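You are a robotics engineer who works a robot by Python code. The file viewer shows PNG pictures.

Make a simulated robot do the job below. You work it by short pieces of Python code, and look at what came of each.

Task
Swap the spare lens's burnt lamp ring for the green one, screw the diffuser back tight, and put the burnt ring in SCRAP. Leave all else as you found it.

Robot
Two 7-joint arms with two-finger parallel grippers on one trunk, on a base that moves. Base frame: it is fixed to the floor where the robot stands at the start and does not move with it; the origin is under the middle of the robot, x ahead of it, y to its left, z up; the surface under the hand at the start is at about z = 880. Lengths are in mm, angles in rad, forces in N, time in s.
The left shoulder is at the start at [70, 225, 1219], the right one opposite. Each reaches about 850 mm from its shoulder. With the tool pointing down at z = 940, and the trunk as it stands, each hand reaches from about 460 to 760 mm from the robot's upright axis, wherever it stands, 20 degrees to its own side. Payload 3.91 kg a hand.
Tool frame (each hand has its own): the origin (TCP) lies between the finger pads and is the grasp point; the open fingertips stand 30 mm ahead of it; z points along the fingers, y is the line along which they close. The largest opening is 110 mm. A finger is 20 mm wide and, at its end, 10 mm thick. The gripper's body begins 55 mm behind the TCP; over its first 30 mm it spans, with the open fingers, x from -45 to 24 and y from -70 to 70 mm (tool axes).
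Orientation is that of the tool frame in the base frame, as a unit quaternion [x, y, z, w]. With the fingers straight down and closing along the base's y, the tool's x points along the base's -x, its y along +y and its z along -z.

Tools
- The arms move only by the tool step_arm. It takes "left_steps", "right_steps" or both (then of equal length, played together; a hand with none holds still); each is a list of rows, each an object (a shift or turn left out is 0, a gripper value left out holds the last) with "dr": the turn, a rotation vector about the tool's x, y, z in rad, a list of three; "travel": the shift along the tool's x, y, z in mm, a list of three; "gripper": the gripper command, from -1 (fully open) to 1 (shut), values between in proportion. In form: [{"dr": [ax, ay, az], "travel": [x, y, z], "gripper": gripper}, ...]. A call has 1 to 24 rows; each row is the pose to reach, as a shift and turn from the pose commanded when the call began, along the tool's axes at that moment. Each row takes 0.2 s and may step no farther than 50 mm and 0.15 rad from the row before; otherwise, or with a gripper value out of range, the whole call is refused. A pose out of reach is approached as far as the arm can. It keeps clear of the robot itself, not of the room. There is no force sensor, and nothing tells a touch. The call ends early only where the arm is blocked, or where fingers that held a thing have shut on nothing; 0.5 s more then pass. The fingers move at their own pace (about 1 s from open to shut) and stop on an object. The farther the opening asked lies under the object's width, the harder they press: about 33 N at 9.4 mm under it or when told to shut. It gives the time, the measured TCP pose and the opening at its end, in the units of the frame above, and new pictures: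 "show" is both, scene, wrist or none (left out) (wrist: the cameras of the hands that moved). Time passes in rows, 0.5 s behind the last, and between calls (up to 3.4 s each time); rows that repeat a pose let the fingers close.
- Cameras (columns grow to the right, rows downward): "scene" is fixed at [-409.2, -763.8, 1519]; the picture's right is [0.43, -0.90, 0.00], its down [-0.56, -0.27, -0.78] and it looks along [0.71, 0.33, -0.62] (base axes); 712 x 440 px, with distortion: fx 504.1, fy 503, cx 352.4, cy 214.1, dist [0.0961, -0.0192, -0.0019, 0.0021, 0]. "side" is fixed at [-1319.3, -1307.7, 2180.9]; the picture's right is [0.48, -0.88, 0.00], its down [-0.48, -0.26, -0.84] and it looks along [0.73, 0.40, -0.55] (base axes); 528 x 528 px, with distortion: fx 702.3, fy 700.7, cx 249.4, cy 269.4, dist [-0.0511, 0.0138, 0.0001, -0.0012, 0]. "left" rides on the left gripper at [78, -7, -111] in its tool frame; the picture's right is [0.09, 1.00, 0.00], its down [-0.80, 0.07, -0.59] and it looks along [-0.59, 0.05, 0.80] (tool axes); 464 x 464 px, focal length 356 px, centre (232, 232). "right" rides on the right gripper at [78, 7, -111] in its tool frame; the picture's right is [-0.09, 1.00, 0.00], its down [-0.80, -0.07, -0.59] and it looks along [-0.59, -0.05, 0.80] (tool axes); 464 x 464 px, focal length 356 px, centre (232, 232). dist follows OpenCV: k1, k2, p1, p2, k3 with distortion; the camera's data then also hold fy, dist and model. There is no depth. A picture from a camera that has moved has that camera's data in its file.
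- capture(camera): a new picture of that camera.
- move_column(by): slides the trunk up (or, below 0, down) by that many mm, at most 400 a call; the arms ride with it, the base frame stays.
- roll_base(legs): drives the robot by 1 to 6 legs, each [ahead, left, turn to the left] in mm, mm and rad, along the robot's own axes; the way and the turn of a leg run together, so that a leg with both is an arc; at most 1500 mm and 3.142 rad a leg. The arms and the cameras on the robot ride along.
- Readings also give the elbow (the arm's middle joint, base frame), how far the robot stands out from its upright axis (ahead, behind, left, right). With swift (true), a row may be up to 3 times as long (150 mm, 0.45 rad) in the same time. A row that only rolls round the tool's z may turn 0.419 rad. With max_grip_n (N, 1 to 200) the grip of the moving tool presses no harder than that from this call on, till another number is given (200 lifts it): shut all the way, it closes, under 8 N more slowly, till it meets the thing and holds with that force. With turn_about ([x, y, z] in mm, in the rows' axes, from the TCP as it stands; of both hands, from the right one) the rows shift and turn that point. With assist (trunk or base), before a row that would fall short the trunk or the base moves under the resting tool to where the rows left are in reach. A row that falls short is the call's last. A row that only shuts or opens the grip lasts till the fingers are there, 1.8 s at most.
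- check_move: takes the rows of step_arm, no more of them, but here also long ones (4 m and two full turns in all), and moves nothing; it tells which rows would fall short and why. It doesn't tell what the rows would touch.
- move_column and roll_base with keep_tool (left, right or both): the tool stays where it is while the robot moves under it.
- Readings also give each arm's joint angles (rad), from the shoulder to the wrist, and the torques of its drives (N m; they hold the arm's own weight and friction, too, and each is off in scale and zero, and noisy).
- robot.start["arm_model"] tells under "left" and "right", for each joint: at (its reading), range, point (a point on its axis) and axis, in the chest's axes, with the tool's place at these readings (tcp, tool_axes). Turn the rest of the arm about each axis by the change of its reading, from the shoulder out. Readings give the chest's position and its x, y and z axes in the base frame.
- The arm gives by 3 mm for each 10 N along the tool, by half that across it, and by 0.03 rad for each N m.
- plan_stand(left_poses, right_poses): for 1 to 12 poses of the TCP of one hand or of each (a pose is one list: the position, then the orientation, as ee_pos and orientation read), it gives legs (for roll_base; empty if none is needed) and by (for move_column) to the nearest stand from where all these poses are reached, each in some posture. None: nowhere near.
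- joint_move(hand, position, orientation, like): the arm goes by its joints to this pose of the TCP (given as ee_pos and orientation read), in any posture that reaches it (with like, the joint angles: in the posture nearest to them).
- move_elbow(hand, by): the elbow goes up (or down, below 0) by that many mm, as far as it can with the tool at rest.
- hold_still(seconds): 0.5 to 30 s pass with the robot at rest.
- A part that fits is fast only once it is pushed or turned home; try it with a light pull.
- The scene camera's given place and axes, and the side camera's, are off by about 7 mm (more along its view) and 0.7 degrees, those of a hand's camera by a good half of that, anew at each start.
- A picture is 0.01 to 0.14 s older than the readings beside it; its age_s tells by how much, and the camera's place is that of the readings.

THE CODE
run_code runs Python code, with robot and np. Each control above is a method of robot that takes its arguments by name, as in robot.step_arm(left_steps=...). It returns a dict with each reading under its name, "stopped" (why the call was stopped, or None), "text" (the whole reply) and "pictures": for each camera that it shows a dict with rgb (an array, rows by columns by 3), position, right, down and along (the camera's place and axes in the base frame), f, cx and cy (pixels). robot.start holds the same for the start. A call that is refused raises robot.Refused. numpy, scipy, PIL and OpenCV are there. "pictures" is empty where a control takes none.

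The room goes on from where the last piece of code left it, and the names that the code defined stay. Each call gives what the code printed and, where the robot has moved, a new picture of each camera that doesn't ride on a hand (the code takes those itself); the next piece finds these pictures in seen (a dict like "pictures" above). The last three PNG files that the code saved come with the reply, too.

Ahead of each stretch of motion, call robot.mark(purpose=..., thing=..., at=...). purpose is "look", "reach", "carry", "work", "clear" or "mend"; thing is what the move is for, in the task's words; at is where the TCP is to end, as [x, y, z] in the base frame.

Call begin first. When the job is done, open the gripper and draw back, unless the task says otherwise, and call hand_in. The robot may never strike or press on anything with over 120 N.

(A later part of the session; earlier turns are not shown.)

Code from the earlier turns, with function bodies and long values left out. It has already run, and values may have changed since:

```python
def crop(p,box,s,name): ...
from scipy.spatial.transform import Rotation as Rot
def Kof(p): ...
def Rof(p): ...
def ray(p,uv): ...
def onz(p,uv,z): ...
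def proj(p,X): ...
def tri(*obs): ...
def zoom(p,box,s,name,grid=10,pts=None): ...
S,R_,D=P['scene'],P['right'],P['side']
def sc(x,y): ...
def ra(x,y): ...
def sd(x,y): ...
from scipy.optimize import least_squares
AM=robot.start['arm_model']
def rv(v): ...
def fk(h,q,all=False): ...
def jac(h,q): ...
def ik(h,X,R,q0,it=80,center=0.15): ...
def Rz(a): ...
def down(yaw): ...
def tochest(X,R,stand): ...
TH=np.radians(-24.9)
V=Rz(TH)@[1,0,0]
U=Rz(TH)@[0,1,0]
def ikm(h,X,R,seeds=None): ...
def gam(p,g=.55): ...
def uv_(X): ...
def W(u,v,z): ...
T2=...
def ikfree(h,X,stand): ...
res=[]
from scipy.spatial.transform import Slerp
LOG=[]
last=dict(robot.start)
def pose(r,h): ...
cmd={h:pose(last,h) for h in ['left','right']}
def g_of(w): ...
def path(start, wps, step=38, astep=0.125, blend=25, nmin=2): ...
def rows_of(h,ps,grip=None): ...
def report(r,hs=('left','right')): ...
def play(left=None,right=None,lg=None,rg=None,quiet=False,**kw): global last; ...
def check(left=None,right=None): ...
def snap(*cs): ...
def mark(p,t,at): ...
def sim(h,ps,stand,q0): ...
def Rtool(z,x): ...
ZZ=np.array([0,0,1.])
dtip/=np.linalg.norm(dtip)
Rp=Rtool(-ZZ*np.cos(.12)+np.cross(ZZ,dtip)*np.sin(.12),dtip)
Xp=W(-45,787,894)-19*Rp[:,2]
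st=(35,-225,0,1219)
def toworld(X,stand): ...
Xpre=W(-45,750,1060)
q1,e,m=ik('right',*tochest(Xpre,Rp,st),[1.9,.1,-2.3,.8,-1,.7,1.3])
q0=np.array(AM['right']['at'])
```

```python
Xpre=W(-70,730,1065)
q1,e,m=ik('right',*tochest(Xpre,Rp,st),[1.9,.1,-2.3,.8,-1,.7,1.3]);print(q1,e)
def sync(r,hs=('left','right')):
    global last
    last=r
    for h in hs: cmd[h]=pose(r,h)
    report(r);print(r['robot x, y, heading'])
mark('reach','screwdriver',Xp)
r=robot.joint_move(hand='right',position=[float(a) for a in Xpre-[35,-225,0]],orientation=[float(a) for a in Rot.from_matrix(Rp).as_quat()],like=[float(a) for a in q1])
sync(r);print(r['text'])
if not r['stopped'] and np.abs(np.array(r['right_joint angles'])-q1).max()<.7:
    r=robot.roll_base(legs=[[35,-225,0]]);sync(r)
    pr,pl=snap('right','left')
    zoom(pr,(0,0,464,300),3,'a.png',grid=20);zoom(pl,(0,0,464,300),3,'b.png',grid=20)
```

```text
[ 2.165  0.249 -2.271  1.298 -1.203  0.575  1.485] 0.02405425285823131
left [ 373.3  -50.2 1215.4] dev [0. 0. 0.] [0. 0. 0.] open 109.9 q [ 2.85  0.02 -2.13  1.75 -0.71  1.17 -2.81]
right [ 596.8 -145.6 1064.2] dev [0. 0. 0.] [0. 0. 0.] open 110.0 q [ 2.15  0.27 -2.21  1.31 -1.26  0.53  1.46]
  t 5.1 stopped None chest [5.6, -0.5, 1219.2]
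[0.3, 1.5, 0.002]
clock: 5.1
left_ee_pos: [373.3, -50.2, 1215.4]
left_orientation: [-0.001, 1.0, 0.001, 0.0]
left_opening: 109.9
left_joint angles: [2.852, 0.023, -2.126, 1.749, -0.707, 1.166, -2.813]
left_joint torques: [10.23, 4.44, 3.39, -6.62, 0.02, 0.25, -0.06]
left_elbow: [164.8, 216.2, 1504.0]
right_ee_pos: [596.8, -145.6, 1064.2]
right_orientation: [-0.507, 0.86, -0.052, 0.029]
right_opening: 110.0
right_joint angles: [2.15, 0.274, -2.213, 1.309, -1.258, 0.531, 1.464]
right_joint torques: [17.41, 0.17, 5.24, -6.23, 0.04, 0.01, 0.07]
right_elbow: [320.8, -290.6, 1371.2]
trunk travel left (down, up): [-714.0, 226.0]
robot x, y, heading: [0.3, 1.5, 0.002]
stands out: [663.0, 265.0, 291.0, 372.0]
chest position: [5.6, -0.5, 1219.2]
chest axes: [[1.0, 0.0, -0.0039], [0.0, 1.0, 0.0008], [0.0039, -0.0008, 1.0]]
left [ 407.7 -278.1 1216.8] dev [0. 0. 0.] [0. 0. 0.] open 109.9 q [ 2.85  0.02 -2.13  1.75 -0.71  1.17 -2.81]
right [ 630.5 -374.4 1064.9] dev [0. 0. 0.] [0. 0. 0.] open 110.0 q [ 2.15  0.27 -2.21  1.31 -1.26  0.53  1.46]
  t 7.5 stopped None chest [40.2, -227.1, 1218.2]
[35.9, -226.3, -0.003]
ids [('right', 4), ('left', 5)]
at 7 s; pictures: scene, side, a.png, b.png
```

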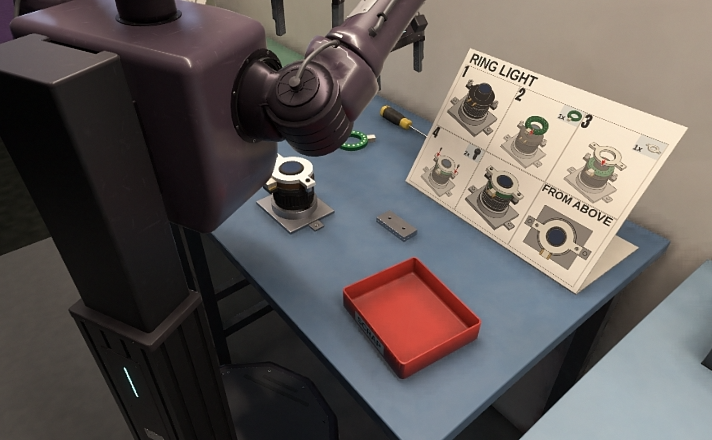

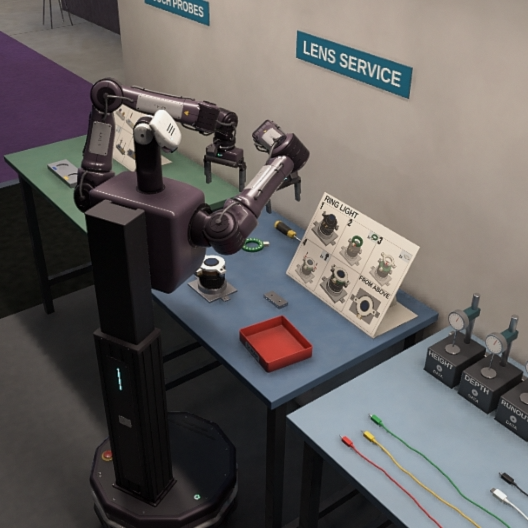

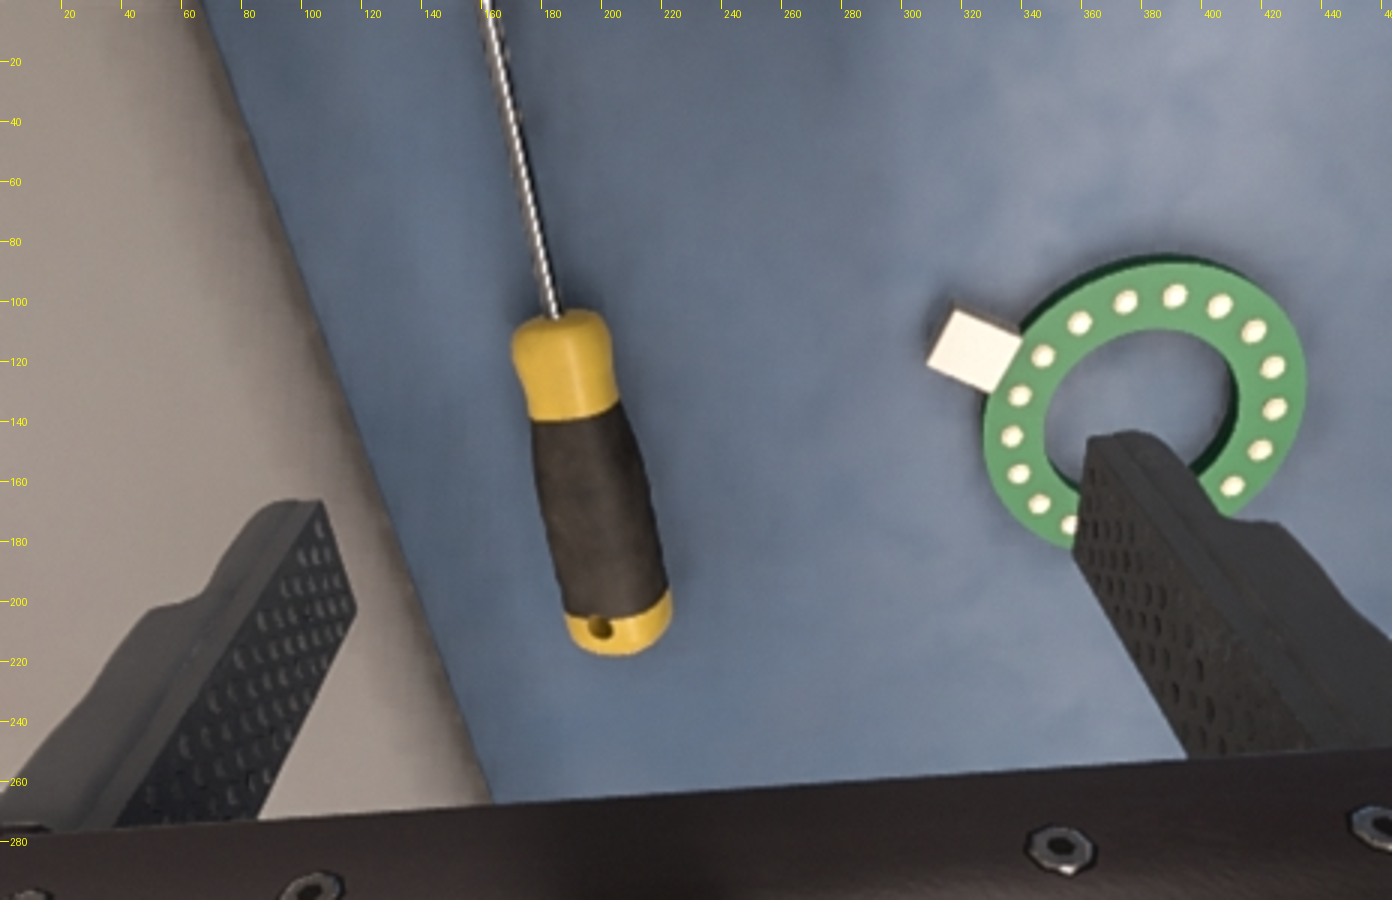

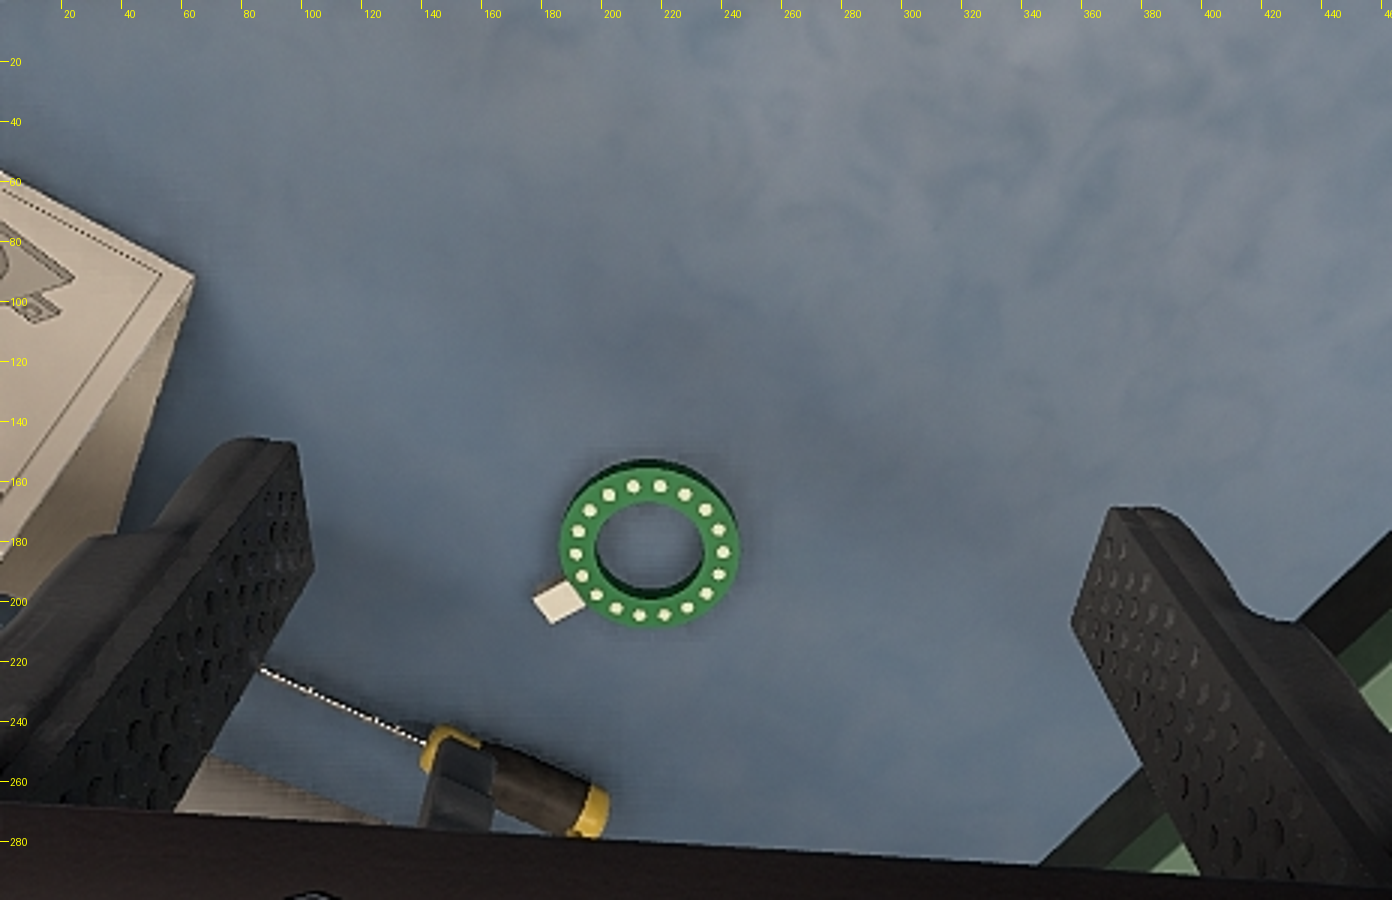

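```python
from scipy import ndimage as ndi
def blob(p,uv,rad,ch=None,dark=False,it=3):
    a=p['rgb'].astype(float);a=a.mean(2) if ch is None else a[...,ch]
    if dark:a=-a
    u,v=uv;yy,xx=np.mgrid[:a.shape[0],:a.shape[1]]
    for _ in range(it):
        m=(xx-u)**2+(yy-v)**2<=rad**2;lo,hi=np.percentile(a[m],10),np.percentile(a[m],92)
        w=np.clip((a-lo)/(hi-lo)*2-.5,0,1)*m;u,v=(w*xx).sum()/w.sum(),(w*yy).sum()/w.sum()
    return (u,v)
OBS={}
def ob(i,n,uv,s=.5): OBS[(i,n)]=(np.array(uv,float),s)
z3=lambda x,y:(x/3-.5,y/3-.5)
l4=[(1043,356),(1079,323),(1126,302),(1175,296),(1219,306),(1254,331),(1273,367),(1274,409),(1260,450),(1232,486),None,None,(1039,504),(1019,473),(1011,436),(1020,395)]
l5=[(582,576),(576,554),(578,531),(590,510),(609,494),(633,486),(660,486),(685,494),(705,509),(718,529),(723,552),(718,574),(706,593),(687,607),(664,614),(639,615),(616,608),(596,595)]
for k,a in enumerate(l5): ob(5,f'led{k}',blob(LOG[5],z3(*a),3.8,0),.25)
for k,a in zip([0,1,2,3,4,5,6,7,8,9,0,0,14,15,16,17],l4):
    if a: ob(4,f'led{k}',blob(LOG[4],z3(*a),6,0),.25)
for k in [0,5,9,15]: print(tri((LOG[4],OBS[4,f'led{k}'][0]),(LOG[5],OBS[5,f'led{k}'][0])))
zb=lambda x,y:(325+x/10-.5,95+y/10-.5)
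l0=[(400,436),(392,459),(368,480),(331,496),(286,504),(238,503),(194,495),(158,479),(135,458),(128,435),(139,412),(162,391),(198,376),(241,369),(287,369),(330,376),(367,392),(391,412)]
for k,a in enumerate(l0): ob(0,f'led{k}',zb(*a),.5)
for n,a,b,c in [('sN',sc(406,541),ra(398,389),sd(331,556)),('sF',sc(213,393),ra(1136,694),sd(174,435)),('boltN',sc(459,812),ra(166,209),sd(362,789)),('plateNB',sc(568,724),ra(107,568),sd(459,720)),('h1',sc(897,769),(161.6,124),sd(735,762)),('h2',sc(982,829),(124.6,111.4),sd(797,810))]:
    ob(0,n,a);ob(3,n,b);ob(1,n,c)
ob(0,'cardBL',sc(994,547));ob(1,'cardBL',sd(846,586));ob(5,'cardBL',z3(196,275),.8)
zoom(LOG[4],(70,150,140,220),10,'a.png');zoom(LOG[4],(335,130,405,200),10,'b.png')
a=np.concatenate([LOG[5]['rgb'][135:215,60:130],LOG[5]['rgb'][150:230,340:410]],1)
zoom(gam({'rgb':a}),(0,0,140,80),10,'c.png')
```

```text
(array([ 583.038, -318.924,  888.606]), [1.8300718448072515, 1.8300718448071118])
(array([ 536.202, -297.055,  887.344]), [1.5434433242259475, 1.5434433242260395])
(array([ 554.505, -257.041,  886.469]), [1.985079378508635, 1.9850793785085779])
(array([ 602.338, -291.089,  888.293]), [2.143795221003184, 2.14379522100326])
at 7 s; pictures: a.png, b.png, c.png
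```

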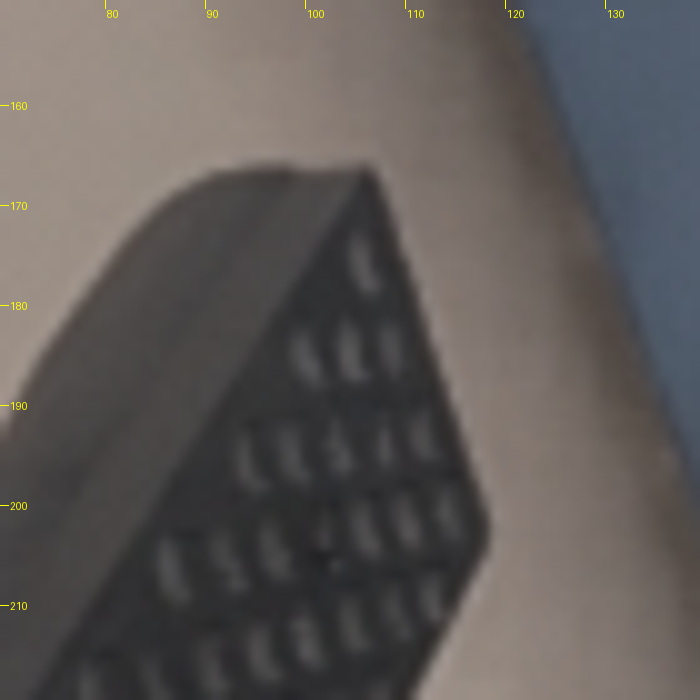

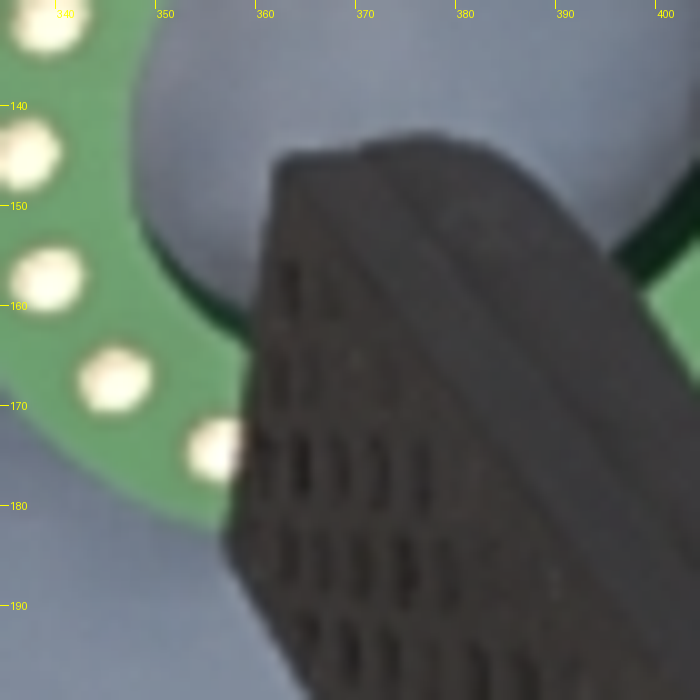

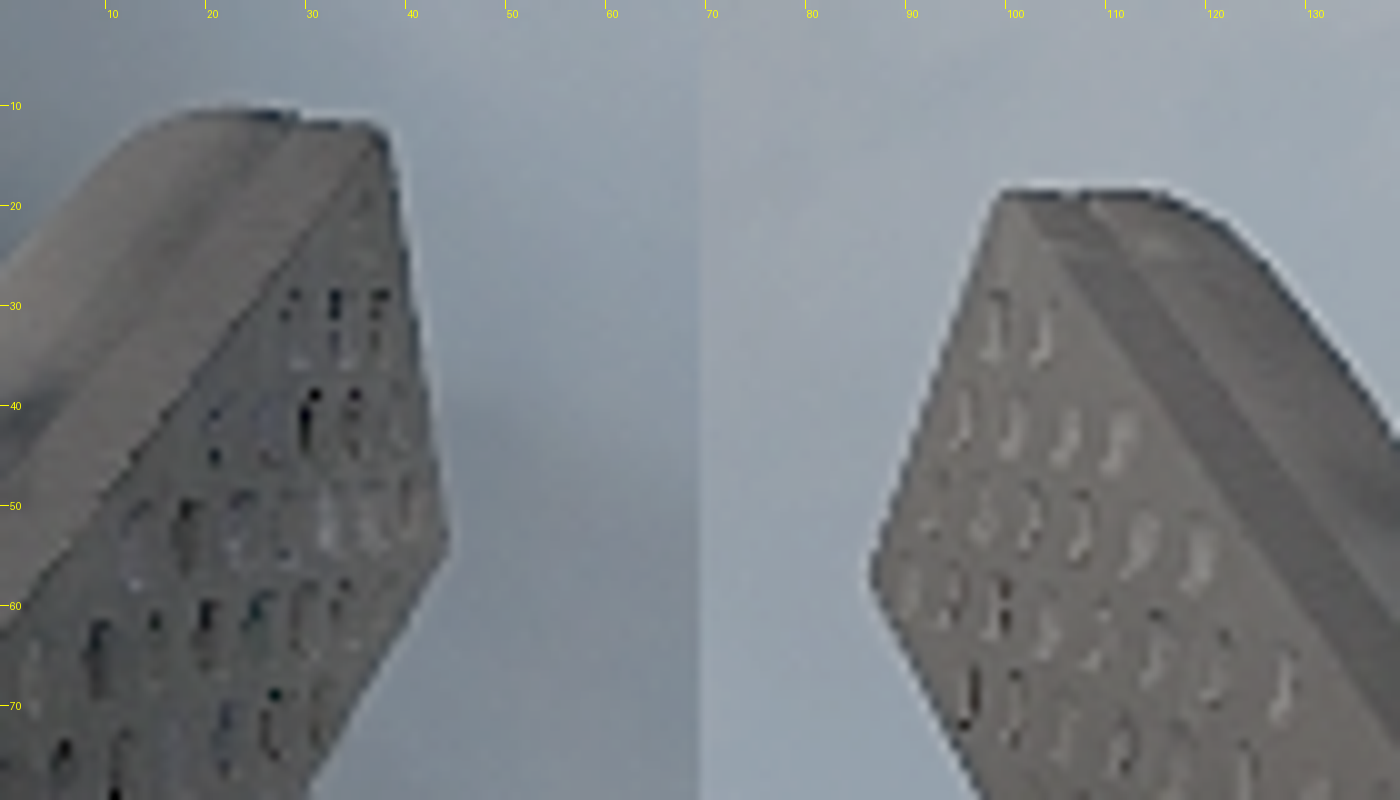

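```python
NOM={}
for h,i in [('left',5),('right',4)]:
    X,R=pose(LOG[i]['read'],h);NOM[h]=(R.T@(LOG[i]['position']-X),Rof(LOG[i])@R);print(NOM[h])
TOBS=[('right',1,-55,(106.6,165.6)),('right',-1,-55,(118.6,203)),('right',1,55,(362,144.8)),('right',-1,55,(356.6,184)),
('left',1,-55,(98.3,146.9)),('left',-1,-55,(104.6,189.8)),('left',1,55,(369.6,168.2)),('left',-1,55,(356,207.3))]
CAMS=['scene','side','left','right'];CAL={c:np.zeros(6) for c in CAMS};VIEW={};PT={};EXTRA=[]
def cal(p,c=None,v=None):
    if isinstance(p,int):p=LOG[p]
    c=CAL[p['cam']] if c is None else c
    R=Rof(p);o=np.array(p['position'])+R.T@c[:3];R=rv(c[3:]).T@R
    v=VIEW.get(p.get('id')) if v is None else v
    if v is not None and p['cam'] in NOM:
        X=np.array(p['read'][p['cam']+'_ee_pos']);Q=rv(v[3:]);o=X+Q@(o-X)+v[:3];R=R@Q.T
    q=dict(p);q.update(position=o,right=R[0],down=R[1],along=R[2]);return q
def toolcam(h,c=None):
    o,R=NOM[h];return cal(dict(cam=h,position=o,right=R[0],down=R[1],along=R[2],f=356.,cx=232.,cy=232.),c)
def BA(verbose=True):
    names=sorted({n for i,n in OBS});names=[n for n in names if sum(m==n for i,m in OBS)>1]
    views=sorted({i for i,n in OBS});hv=[i for i in views if LOG[i]['cam'] in NOM]
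    for n in names:
        if n not in PT: PT[n]=tri(*[(cal(i),OBS[i,m][0]) for i,m in OBS if m==n])[0]
    byv={i:[n for n in names if (i,n) in OBS] for i in views}
    sca=np.array([1,1,1,.003,.003,.003])
    x0=np.concatenate([CAL[c]/sca for c in CAMS]+[VIEW.get(i,np.zeros(6))/sca for i in hv]+[PT[n] for n in names]+[[10,30,0]])
    def un(x):
        C={c:x[6*k:6*k+6]*sca for k,c in enumerate(CAMS)};o=24
        Vw={i:x[o+6*k:o+6*k+6]*sca for k,i in enumerate(hv)};o+=6*len(hv)
        return C,Vw,{n:x[o+3*k:o+3*k+3] for k,n in enumerate(names)},x[-3:]
    def f(x):
        C,Vw,Pn,ft=un(x);r=[]
        for i in views:
            if not byv[i]:continue
            q=cal(i,C[LOG[i]['cam']],Vw.get(i));e=proj(q,[Pn[n] for n in byv[i]])-[OBS[i,n][0] for n in byv[i]]
            r.append((e/np.array([OBS[i,n][1] for n in byv[i]])[:,None]).ravel())
        tc={h:toolcam(h,C[h]) for h in NOM}
        for h,sx,y,uv in TOBS: r.append((proj(tc[h],[sx*ft[0],y+np.sign(y)*ft[2],ft[1]])[0]-uv)/.5)
        r.append((ft-[10,30,0])/[1,.7,.4])
        for c in CAMS: r.append(C[c]/([2.5,2.5,3,.005,.005,.005] if c in NOM else [5,5,8,.009,.009,.009]))
        for i in hv: r.append(Vw[i]/[.5,.5,.5,.0015,.0015,.0015])
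        for g in EXTRA: r.append(np.atleast_1d(g(Pn)))
        return np.concatenate(r)
    s=least_squares(f,x0,loss='soft_l1',f_scale=2,max_nfev=15)
    C,Vw,Pn,ft=un(s.x);CAL.update(C);VIEW.update(Vw);PT.update(Pn)
    print('rms',np.sqrt(np.mean(s.fun**2)),'ft',ft)
    if verbose:
        for c in CAMS:print(c,CAL[c][:3],CAL[c][3:]*1000)
        for i in hv:print(i,VIEW[i][:3],VIEW[i][3:]*1000)
        for n in names:
            if not n.startswith('led') or n in('led0','led9'):print(n,PT[n],uv_(PT[n]))
    for (i,n),(uv,sg) in OBS.items():
        if n in names:
            e=proj(cal(i),PT[n])[0]-uv
            if np.linalg.norm(e)>3*sg:print('bad',i,n,e)
EXTRA.append(lambda P:(lambda z:(z-z.mean())/.1)(np.array([P[f'led{k}'][2] for k in range(18)])))
EXTRA.append(lambda P:np.array([P['sN'][2]-P['sF'][2],P['h1'][2]-P['h2'][2]])/.1)
BA()
c4,c5,c0=cal(4),cal(5),cal(0)
def plane(p,a,b):
    o,v=ray(p,a);w=ray(p,b)[1];n=np.cross(v,w);n/=np.linalg.norm(n);return n,n@o
def line_at_u(pls,u):
    A=np.array([p[0] for p in pls]+[U*100]);b=np.array([p[1] for p in pls]+[u*100]);return np.linalg.lstsq(A,b,rcond=None)[0]
pls=[plane(c4,z3(486,0),z3(556,315)),plane(c5,z3(262,669),z3(424,743)),plane(c0,zb(841,303),zb(1022,419))]
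for u in [-160,-76,-20,30]:print(uv_(line_at_u(pls,u)))
for a,b in [((512,352),(612,340)),((531,420),(620,402)),((540,520),(651,500)),((566,615),(671,595))]:
    A,B=onz(c4,z3(*a),892),onz(c4,z3(*b),892);print(uv_((A+B)/2),np.linalg.norm(A-B))
print(uv_(onz(c4,z3(622,645),892)),uv_(onz(c4,z3(556,316),892)))
print('edge',uv_(onz(c4,z3(203,0),878)),uv_(onz(c4,z3(494,800),878)))
```

```text
(array([  79.43 ,   -7.812, -111.415]), array([[ 0.086,  0.996,  0.001],
       [-0.8  ,  0.07 , -0.595],
       [-0.593,  0.051,  0.804]]))
(array([  78.592,    6.945, -110.865]), array([[-0.086,  0.996,  0.   ],
       [-0.801, -0.069, -0.595],
       [-0.593, -0.051,  0.804]]))
rms 2.535595676411778 ft [10.061 33.257  2.521]
scene [-0.729  0.524 -0.48 ] [-0.114 -3.44   1.369]
side [ 0.081 -0.058  0.011] [1.074 1.691 0.221]
left [-0.212  1.863  4.44 ] [ 1.042 -3.908  1.947]
right [-0.634  3.479 -1.598] [-0.58  -2.66  -1.822]
3 [-0.357 -0.339 -0.749] [-0.454  0.896  0.02 ]
4 [ 0.199 -1.787 -0.207] [-2.141 -0.286  0.198]
5 [-0.574 -0.791 -0.475] [-1.18   2.447 -2.059]
boltN [ 245.179 -367.553  879.359] [-230.157  377.141  879.359]
cardBL [ 461.428 -474.971  883.633] [-236.542  618.516  883.633]
h1 [ 318.909 -494.356  888.762] [-314.13   497.406  888.762]
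h2 [ 302.033 -530.708  888.763] [-354.209  497.405  888.763]
led0 [ 584.367 -320.537  888.408] [-44.702 665.004 888.408]
led9 [ 555.62  -259.472  888.195] [ -1.416 613.219 888.195]
plateNB [ 299.552 -379.3    882.59 ] [-217.92   431.406  882.59 ]
sF [ 300.87  -247.564  979.241] [-97.874 377.136 979.241]
sN [ 253.829 -348.998  979.232] [-209.685  377.175  979.232]
bad 5 led10 [0.013 1.021]
bad 5 led11 [0.049 1.141]
bad 5 led12 [0.083 1.316]
bad 5 led13 [0.119 1.739]
bad 0 sF [-1.594  0.266]
[-160.     794.905  881.051]
[-76.    793.662 888.851]
[-20.    792.834 894.051]
[ 30.    792.094 898.694]
[-64.382 792.792 892.   ] 28.71191127074878
[-45.752 793.369 892.   ] 27.108452050928527
[-14.599 794.581 892.   ] 35.692766181408686
[ 19.125 794.556 892.   ] 36.020502952993894
[ 34.369 796.36  892.   ] [-72.524 792.348 892.   ]
edge [-155.828  867.031  878.   ] [111.596 867.363 878.   ]
at 7 s; pictures: none, as the robot has not moved
```

```python
r=robot.capture(camera='right');print(r.keys(),r['text'])
for h,i in [('left',2),('right',3)]:
    X,R=pose(LOG[i]['read'],h);print(R.T@(LOG[i]['position']-X),Rof(LOG[i])@R)
import inspect
a=np.radians(4.96);t=np.radians(36.5)
for h,s in [('left',-1),('right',1)]:
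    Q=Rz(s*a);NOM[h]=(Q@[78.5,0,-111.0],np.array([Q@[0,1,0],Q@[-np.cos(t),0,-np.sin(t)],Q@[-np.sin(t),0,np.cos(t)]]));print(NOM[h])
for h,sx,y,uv in TOBS: print(h,proj(toolcam(h,np.zeros(6)),[10*sx,y,30])[0]-uv)
_ls=least_squares
import scipy.optimize as so
def least_squares(f,x0,**k):
    s=so.least_squares(f,x0,method='lm',max_nfev=12*len(x0));return s
BA()
```

```text
dict_keys(['stopped', 'text', 'taken', 'pictures']) taken
[  77.715   -7.22  -112.515] [[ 0.085  0.996  0.   ]
 [-0.802  0.069 -0.593]
 [-0.591  0.05   0.805]]
[  76.606    8.475 -111.13 ] [[-0.089  0.996 -0.001]
 [-0.8   -0.072 -0.595]
 [-0.593 -0.053  0.804]]
(array([  78.206,   -6.787, -111.   ]), array([[ 0.086,  0.996,  0.   ],
       [-0.801,  0.07 , -0.595],
       [-0.593,  0.051,  0.804]]))
(array([  78.206,    6.787, -111.   ]), array([[-0.086,  0.996,  0.   ],
       [-0.801, -0.07 , -0.595],
       [-0.593, -0.051,  0.804]]))
right [-0.855  9.797]
right [-0.343 10.153]
right [-3.093 10.489]
right [-3.139 11.815]
left [6.793 8.389]
left [5.939 6.015]
left [-11.345   7.197]
left [-10.257   5.853]
rms 0.34993849876431543 ft [ 9.669 29.925  0.449]
scene [-0.342  0.249 -7.681] [ 1.874 -5.049 -2.901]
side [ 0.438 -0.51   3.893] [2.367 1.439 0.553]
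left [-1.17   1.984  9.248] [1.794 0.193 3.335]
right [-0.923  4.217  0.124] [-3.31   0.383  1.823]
3 [-0.009  0.054 -0.006] [ 0.112  0.008 -0.097]
4 [ 0.025 -0.123  0.073] [-0.13  -0.165  0.36 ]
5 [-0.008  0.072 -0.08 ] [ 0.173  0.311 -0.116]
boltN [ 248.191 -365.988  881.461] [-227.47   379.215  881.461]
cardBL [ 465.401 -471.429  884.553] [-231.656  620.628  884.553]
h1 [ 321.395 -492.663  891.158] [-311.548  498.948  891.158]
h2 [ 304.528 -528.923  891.157] [-351.539  498.916  891.157]
led0 [ 584.738 -317.174  891.672] [-41.495 663.925 891.672]
led9 [ 556.31  -256.678  891.665] [  1.408 612.668 891.665]
plateNB [ 302.434 -377.662  884.602] [-215.221  433.331  884.602]
sF [ 304.358 -245.593  980.371] [-94.618 379.47  980.371]
sN [ 256.693 -347.639  980.371] [-207.247  379.2    980.371]
at 7 s; pictures: none, as the robot has not moved
```

```python
c4,c5,c0=cal(4),cal(5),cal(0)
pls=[plane(c4,z3(486,0),z3(556,315)),plane(c5,z3(262,669),z3(424,743)),plane(c0,zb(841,303),zb(1022,419))]
for u in [-160,-76,-20,30]:print(uv_(line_at_u(pls,u)),uv_(line_at_u(pls[:2],u)))
for a,b in [((512,352),(612,340)),((531,420),(620,402)),((540,520),(651,500)),((566,615),(671,595))]:
    A,B=onz(c4,z3(*a),896),onz(c4,z3(*b),896);print(uv_((A+B)/2),np.linalg.norm(A-B))
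print(uv_(onz(c4,z3(622,645),897)),uv_(onz(c4,z3(556,316),895)))
print('edge',uv_(onz(c4,z3(203,0),880)),uv_(onz(c4,z3(494,800),880)))
print(r['pictures']['right']['position'],LOG[4]['position'],r['pictures']['right']['along'],LOG[4]['along'])
zoom(LOG[4],(140,0,260,230),5,'a.png');zoom(LOG[5],(75,205,215,290),9,'b.png')
```

```text
[-160.     790.507  887.274] [-160.     790.121  888.22 ]
[-76.   789.68 894.55] [-76.    789.752 894.374]
[-20.   789.13 899.4 ] [-20.    789.506 898.476]
[ 30.    788.638 903.731] [ 30.    789.286 902.139]
[-61.578 789.891 896.   ] 28.196218459362555
[-43.22  790.499 896.   ] 26.6304084746072
[-12.494 791.757 896.   ] 35.08083750997711
[ 20.809 791.806 896.   ] 35.42319333146973
[ 35.219 793.304 897.   ] [-69.32  789.742 895.   ]
edge [-151.505  863.527  880.   ] [113.986 864.771 880.   ]
[ 574.7 -433.  1174.3] [ 574.7 -433.  1174.3] [ 0.417  0.445 -0.793] [ 0.417  0.445 -0.793]
at 7 s; pictures: a.png, b.png
```

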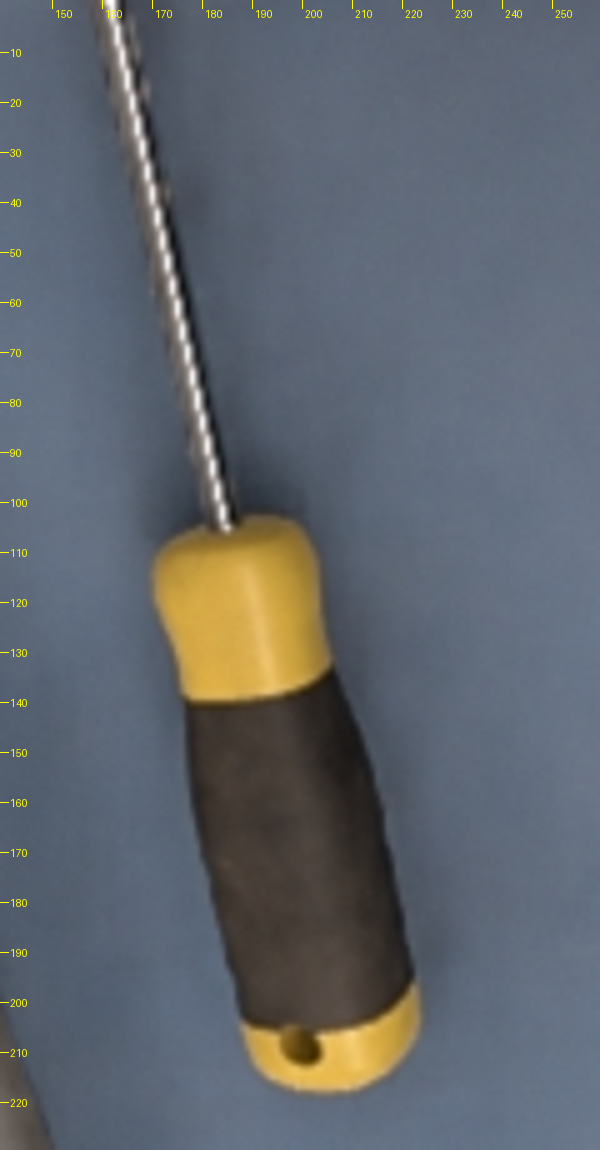

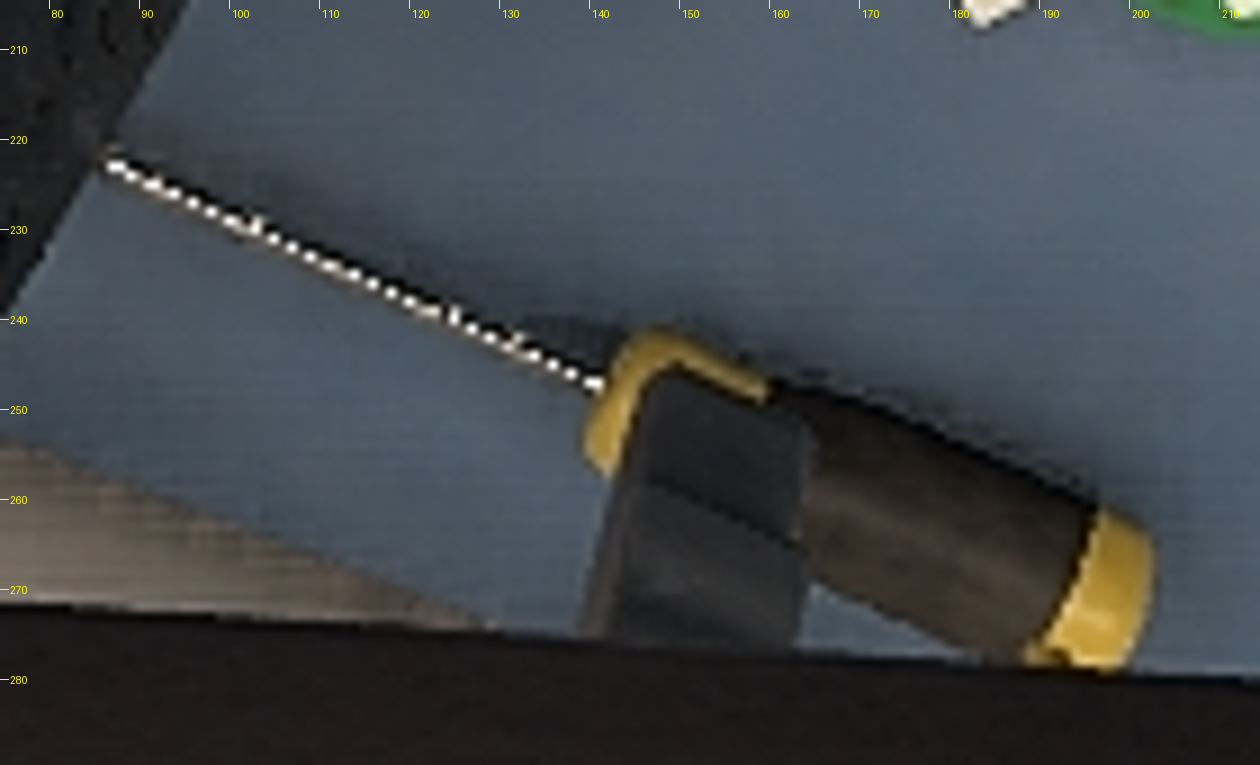

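```python
dtip=-(U+.062*ZZ);dtip/=np.linalg.norm(dtip)
zz=-np.cross(V,-dtip);print(zz)
Rp=Rtool(zz*np.cos(.1)+V*np.sin(.1),dtip)
NECK=W(-50,790,895.8);Xp=NECK-22*Rp[:,2]
ps=path(cmd['right'],[(Xp-75*Rp[:,2],Rp),(Xp,Rp)],step=28)
check(right=ps)
mark('reach','screwdriver',Xp)
play(right=ps,rg=46)
pr,pl=snap('right','left')
zoom(pr,(0,0,464,300),3,'a.png',grid=20);zoom(pl,(60,140,280,300),5,'b.png',grid=20)
```

```text
[ 0.026  0.056 -0.998]
every row is in reach
right [ 694.8 -376.3  919.7] dev [1.8 2.  2.1] [ 0.001  0.    -0.002] open 46.3 q [ 1.75  0.19 -2.2   0.91 -1.08  0.42  1.24]
  t 9.7 stopped None chest [40.2, -224.6, 1217.8]
ids [('right', 6), ('left', 7)]
at 10 s; pictures: scene, side, a.png, b.png
```

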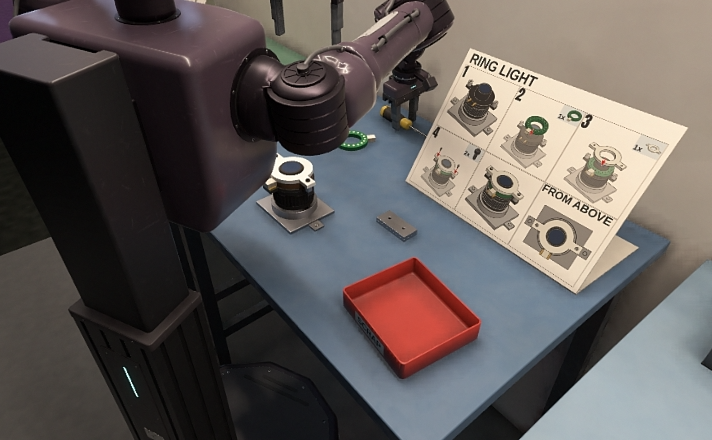

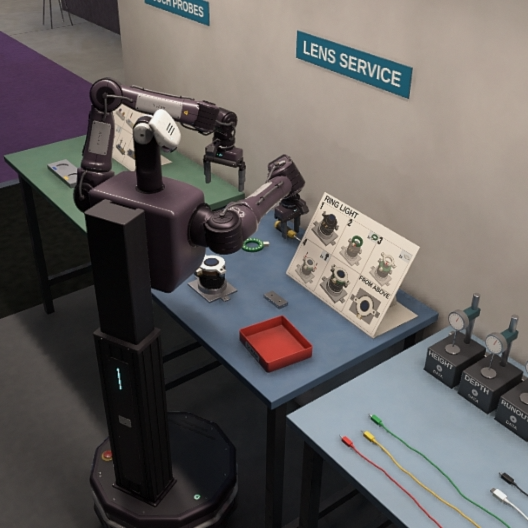

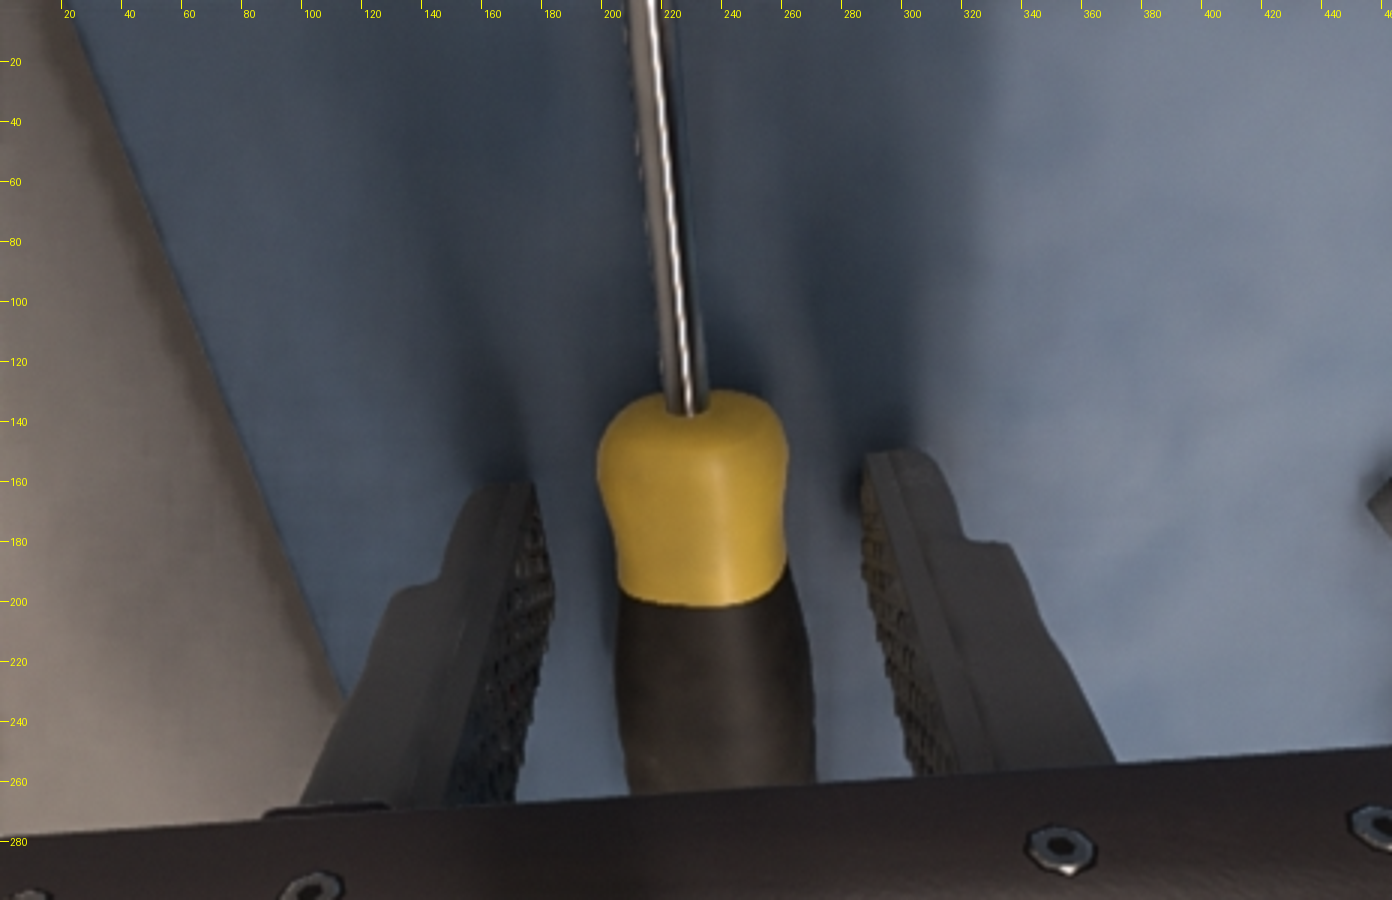

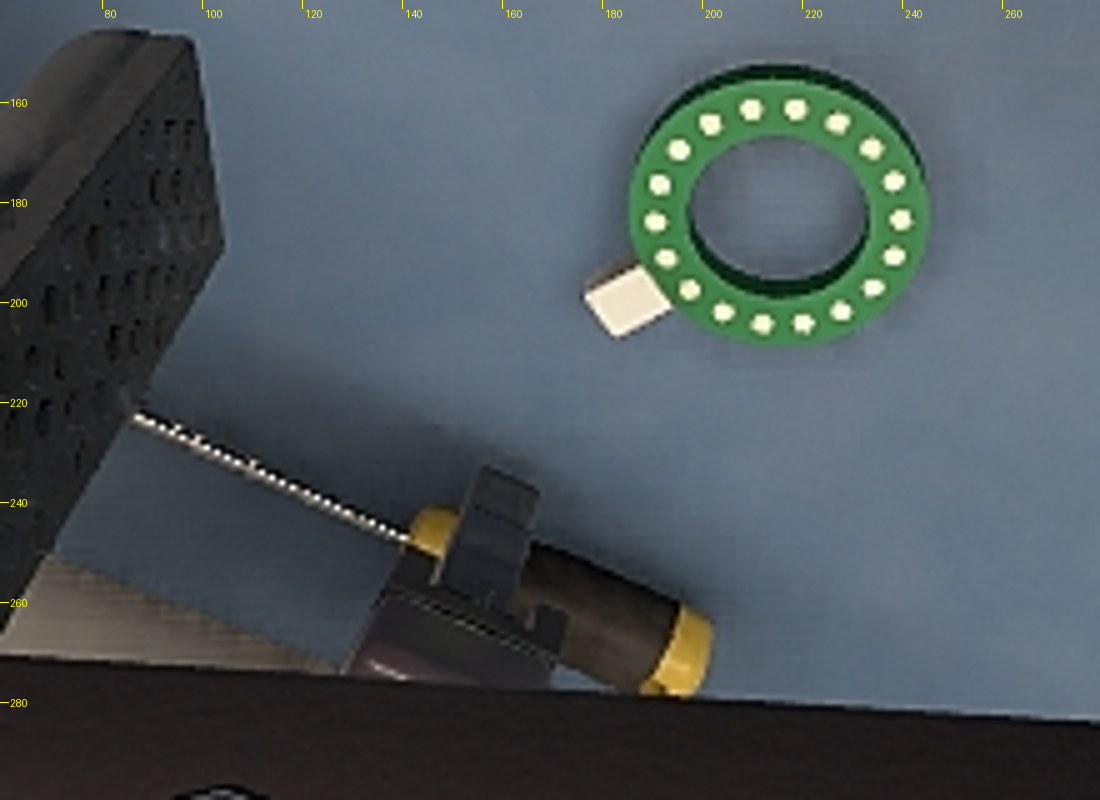

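```python
def tcp_from(p):
    if isinstance(p,int):p=LOG[p]
    o,Rn=NOM[p['cam']];R=Rof(p).T@Rn;R=Rot.from_matrix(R).as_matrix();return p['position']-R@o,R
for i in [2,3,4,5,6,7]:
    h=LOG[i]['cam'];X,R=tcp_from(i);X2,R2=pose(LOG[i]['read'],h);print(i,X,X-X2,Rot.from_matrix(R@R2.T).as_rotvec(),X-LOG[i]['cmd'][h][0])
tc=toolcam('right');print(onz(tc,z3(688,408),23),onz(tc,z3(649,0),23))
play(right=[cmd['right']],rg=0)
pr,pl=snap('right','left')
PICK=dict(cmd=cmd['right'],read=pose(last,'right'),q=last['right_joint angles'],base=last['robot x, y, heading'])
zoom(pr,(100,0,364,300),3,'a.png',grid=20);zoom(pl,(60,140,280,300),5,'b.png',grid=20)
```

```text
2 [ 373.411  -51.012 1216.975] [ 0.311 -0.612  1.375] [-0.001  0.002 -0.001] [ 0.311 -0.612  1.375]
3 [ 267.618 -411.786 1156.556] [1.618 1.514 0.156] [ 0.001 -0.    -0.003] [1.618 1.514 0.156]
4 [ 630.179 -374.628 1064.764] [-0.321 -0.228 -0.136] [-0.    -0.     0.001] [-0.321 -0.228 -0.136]
5 [ 406.553 -279.246 1217.262] [-1.147 -1.146  0.462] [-0.001 -0.001 -0.   ] [-1.147 -1.146  0.462]
6 [ 695.598 -378.25   920.013] [ 0.798 -1.95   0.313] [-0.002 -0.     0.002] [2.647 0.025 2.364]
7 [ 407.75  -277.288 1216.751] [-1.65  -0.288  0.551] [-0.001  0.001  0.   ] [ 0.05   0.812 -0.049]
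[21.341 -0.214 23.   ] [66.865 -0.159 23.   ]
right [ 695.1 -376.5  920. ] dev [2.1 1.8 2.4] [0.001 0.003 0.001] open 27.2 q [ 1.75  0.18 -2.2   0.9  -1.08  0.43  1.24]
  t 11.1 stopped None chest [40.2, -224.6, 1217.8]
ids [('right', 8), ('left', 9)]
at 11 s; pictures: scene, side, a.png, b.png
```

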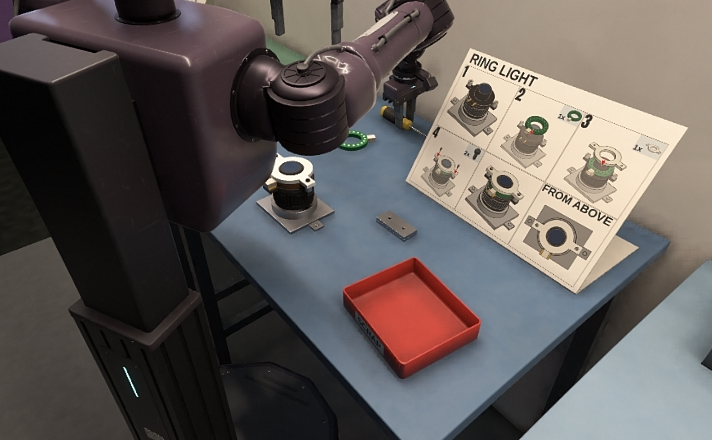

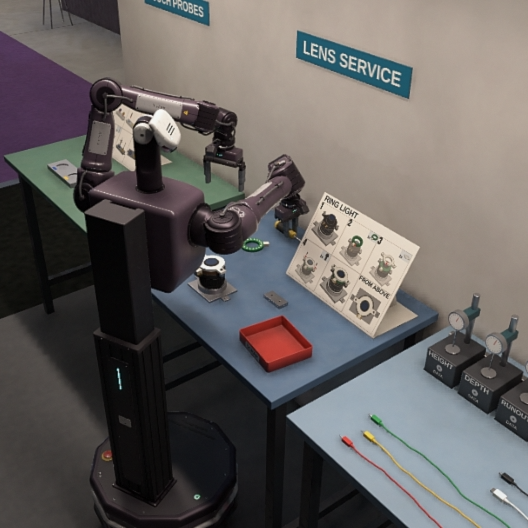

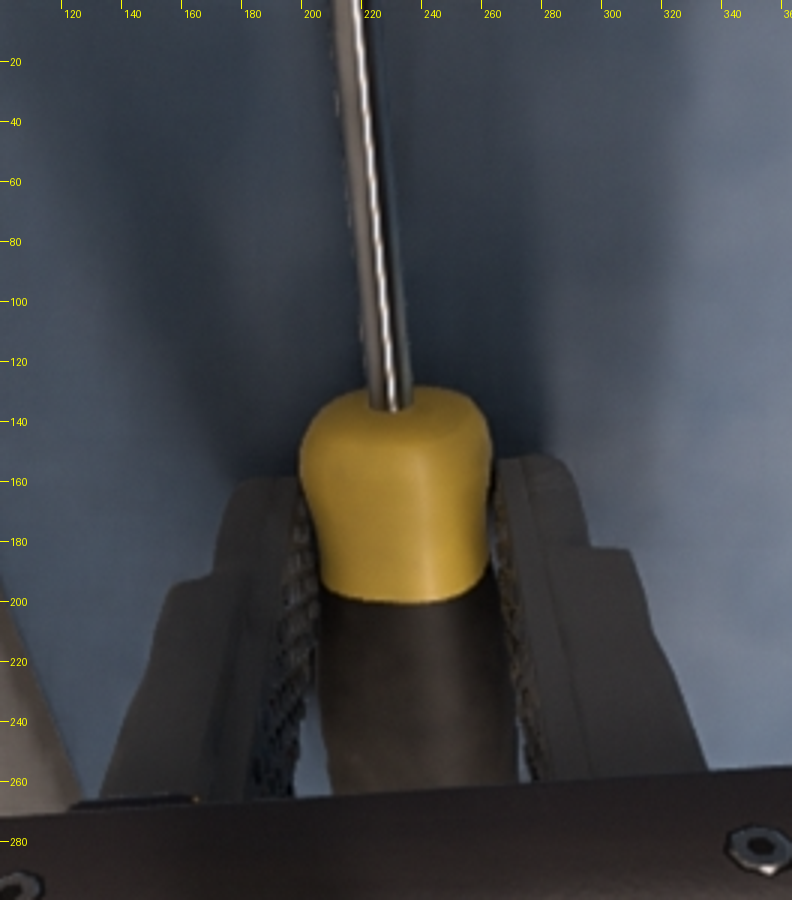

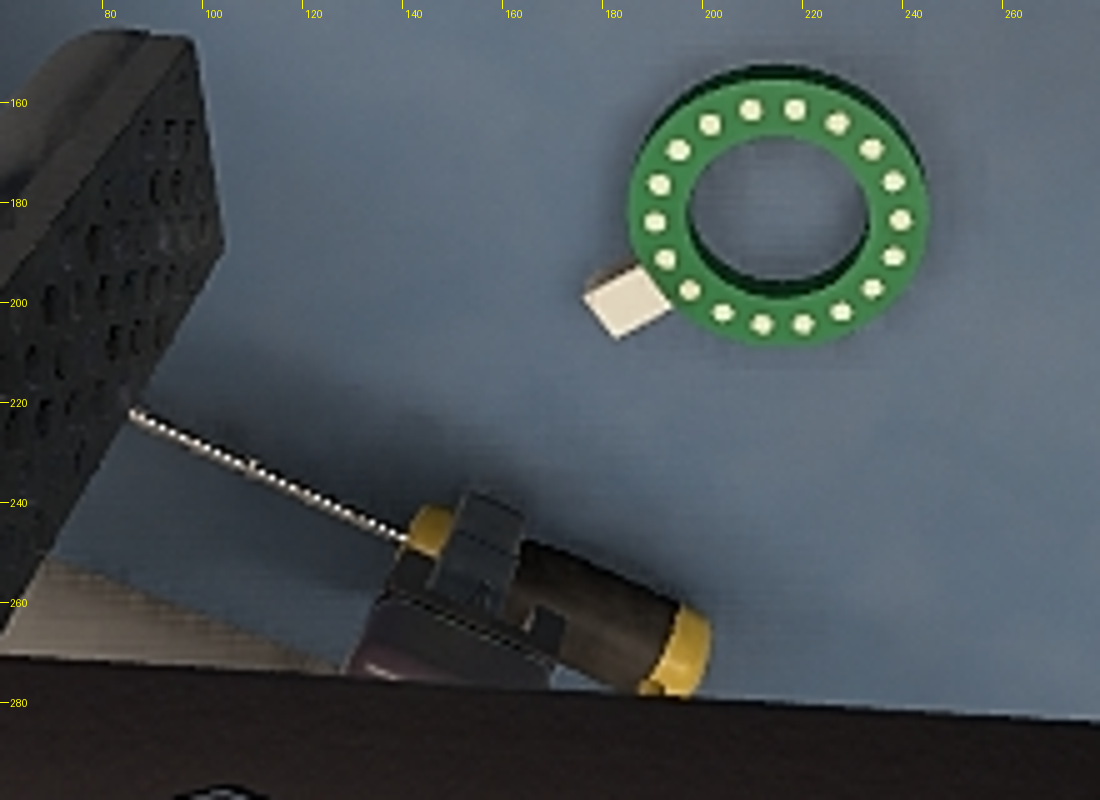

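```python
st=(37,-224,0,1218)
def HO(M,a,yaw,roll):
    zl=Rz(yaw)@[0,-np.sin(a),-np.cos(a)];zr=Rz(yaw)@[0,np.cos(a),-np.sin(a)];Q=rv(zl*roll)
    return Q@Rtool(zr,zl),Q@Rtool(zl,Rz(yaw)@[-1,0,0])
M=np.array([490,-250,1110.])
for yaw,roll in [(0,0),(0,.3),(0,-.3),(.2,0),(-.2,0),(.2,-.3)]:
    Rr,Rl=HO(M,.75,yaw,roll)
    print(yaw,roll,Rr[:,2])
    psr=path(cmd['right'],[(cmd['right'][0]+[-15,10,70],None),(M-23*Rr[:,2],Rr)])
    psl=path(cmd['left'],[(M-125*Rl[:,2],Rl)])
    sim('right',psr,st,last['right_joint angles']);q=sim('left',psl,st,last['left_joint angles']);sim('left',path(psl[-1],[(M-48*Rl[:,2],Rl)]),st,q)
    check(left=psl+[(M-48*Rl[:,2],Rl)]*9,right=psr+[psr[-1]]*(len(psl)+9-len(psr)))
```

```text
0 0 [ 0.     0.732 -0.682]
right worst 0.0 end 0.0 [ 1.96  0.94 -1.75  1.99 -0.76  0.58  1.39]
left worst 0.5 end 0.5 [ 2.65  0.75 -2.41  1.96 -0.3   0.86 -3.  ]
left worst 0.0 end 0.0 [ 2.49  0.63 -2.36  1.98 -0.21  0.67 -2.96]
every row is in reach
0 0.3 [ 0.296  0.699 -0.651]
right worst 0.0 end 0.0 [ 1.99  1.05 -1.76  2.23 -0.7   0.19  1.5 ]
left worst 56.2 end 56.2 [ 2.8   0.61 -2.57  1.97  0.05  0.88 -3.  ]
left worst 53.5 end 42.4 [ 2.65  0.46 -2.57  1.98  0.15  0.67 -3.  ]
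left hand would fall short: row 6, 7, 8, 9, 10, 11, 12, 13, 14, 15, 16, 17 (row 6: joint 3, 7 at its end (1 is at the shoulder); short by 7.0 mm and 0.035 rad; another posture of the arm reaches the last pose; with assist the robot looks for a place from which the rows are in reach)
0 -0.3 [-0.296  0.699 -0.651]
right worst 0.0 end 0.0 [ 1.95  0.76 -1.81  1.71 -0.86  0.95  1.23]
left worst 0.0 end 0.0 [ 2.5   0.84 -2.18  1.94 -0.54  0.83 -2.82]
left worst 0.0 end 0.0 [ 2.34  0.72 -2.14  1.97 -0.45  0.64 -2.77]
every row is in reach
0.2 0 [-0.145  0.717 -0.682]
right worst 0.0 end 0.0 [ 1.97  0.86 -1.79  1.86 -0.8   0.76  1.19]
left worst 0.0 end 0.0 [ 2.57  0.91 -2.17  2.09 -0.58  0.66 -2.91]
left worst 0.0 end 0.0 [ 2.4   0.75 -2.16  2.08 -0.46  0.47 -2.87]
every row is in reach
-0.2 0 [ 0.145  0.717 -0.682]
right worst 0.0 end 0.0 [ 1.97  1.   -1.73  2.11 -0.75  0.39  1.58]
left worst 1.8 end 1.8 [ 2.64  0.58 -2.57  1.8   0.03  1.05 -3.  ]
left worst 0.1 end 0.0 [ 2.51  0.49 -2.51  1.86  0.04  0.85 -3.  ]
left hand would fall short: row 8 (row 8: joint 3, 7 at its end (1 is at the shoulder); short by 8.0 mm and 0.035 rad; another posture of the arm reaches the last pose; with assist the robot looks for a place from which the rows are in reach)
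0.2 -0.3 [-0.429  0.626 -0.651]
right worst 0.0 end 0.0 [ 2.02  0.62 -1.93  1.57 -0.92  1.14  0.99]
left worst 0.0 end 0.0 [ 2.46  0.94 -2.03  2.09 -0.68  0.64 -2.65]
left worst 0.0 end 0.0 [ 2.27  0.8  -2.    2.07 -0.59  0.44 -2.63]
every row is in reach
at 11 s; pictures: scene, side
```

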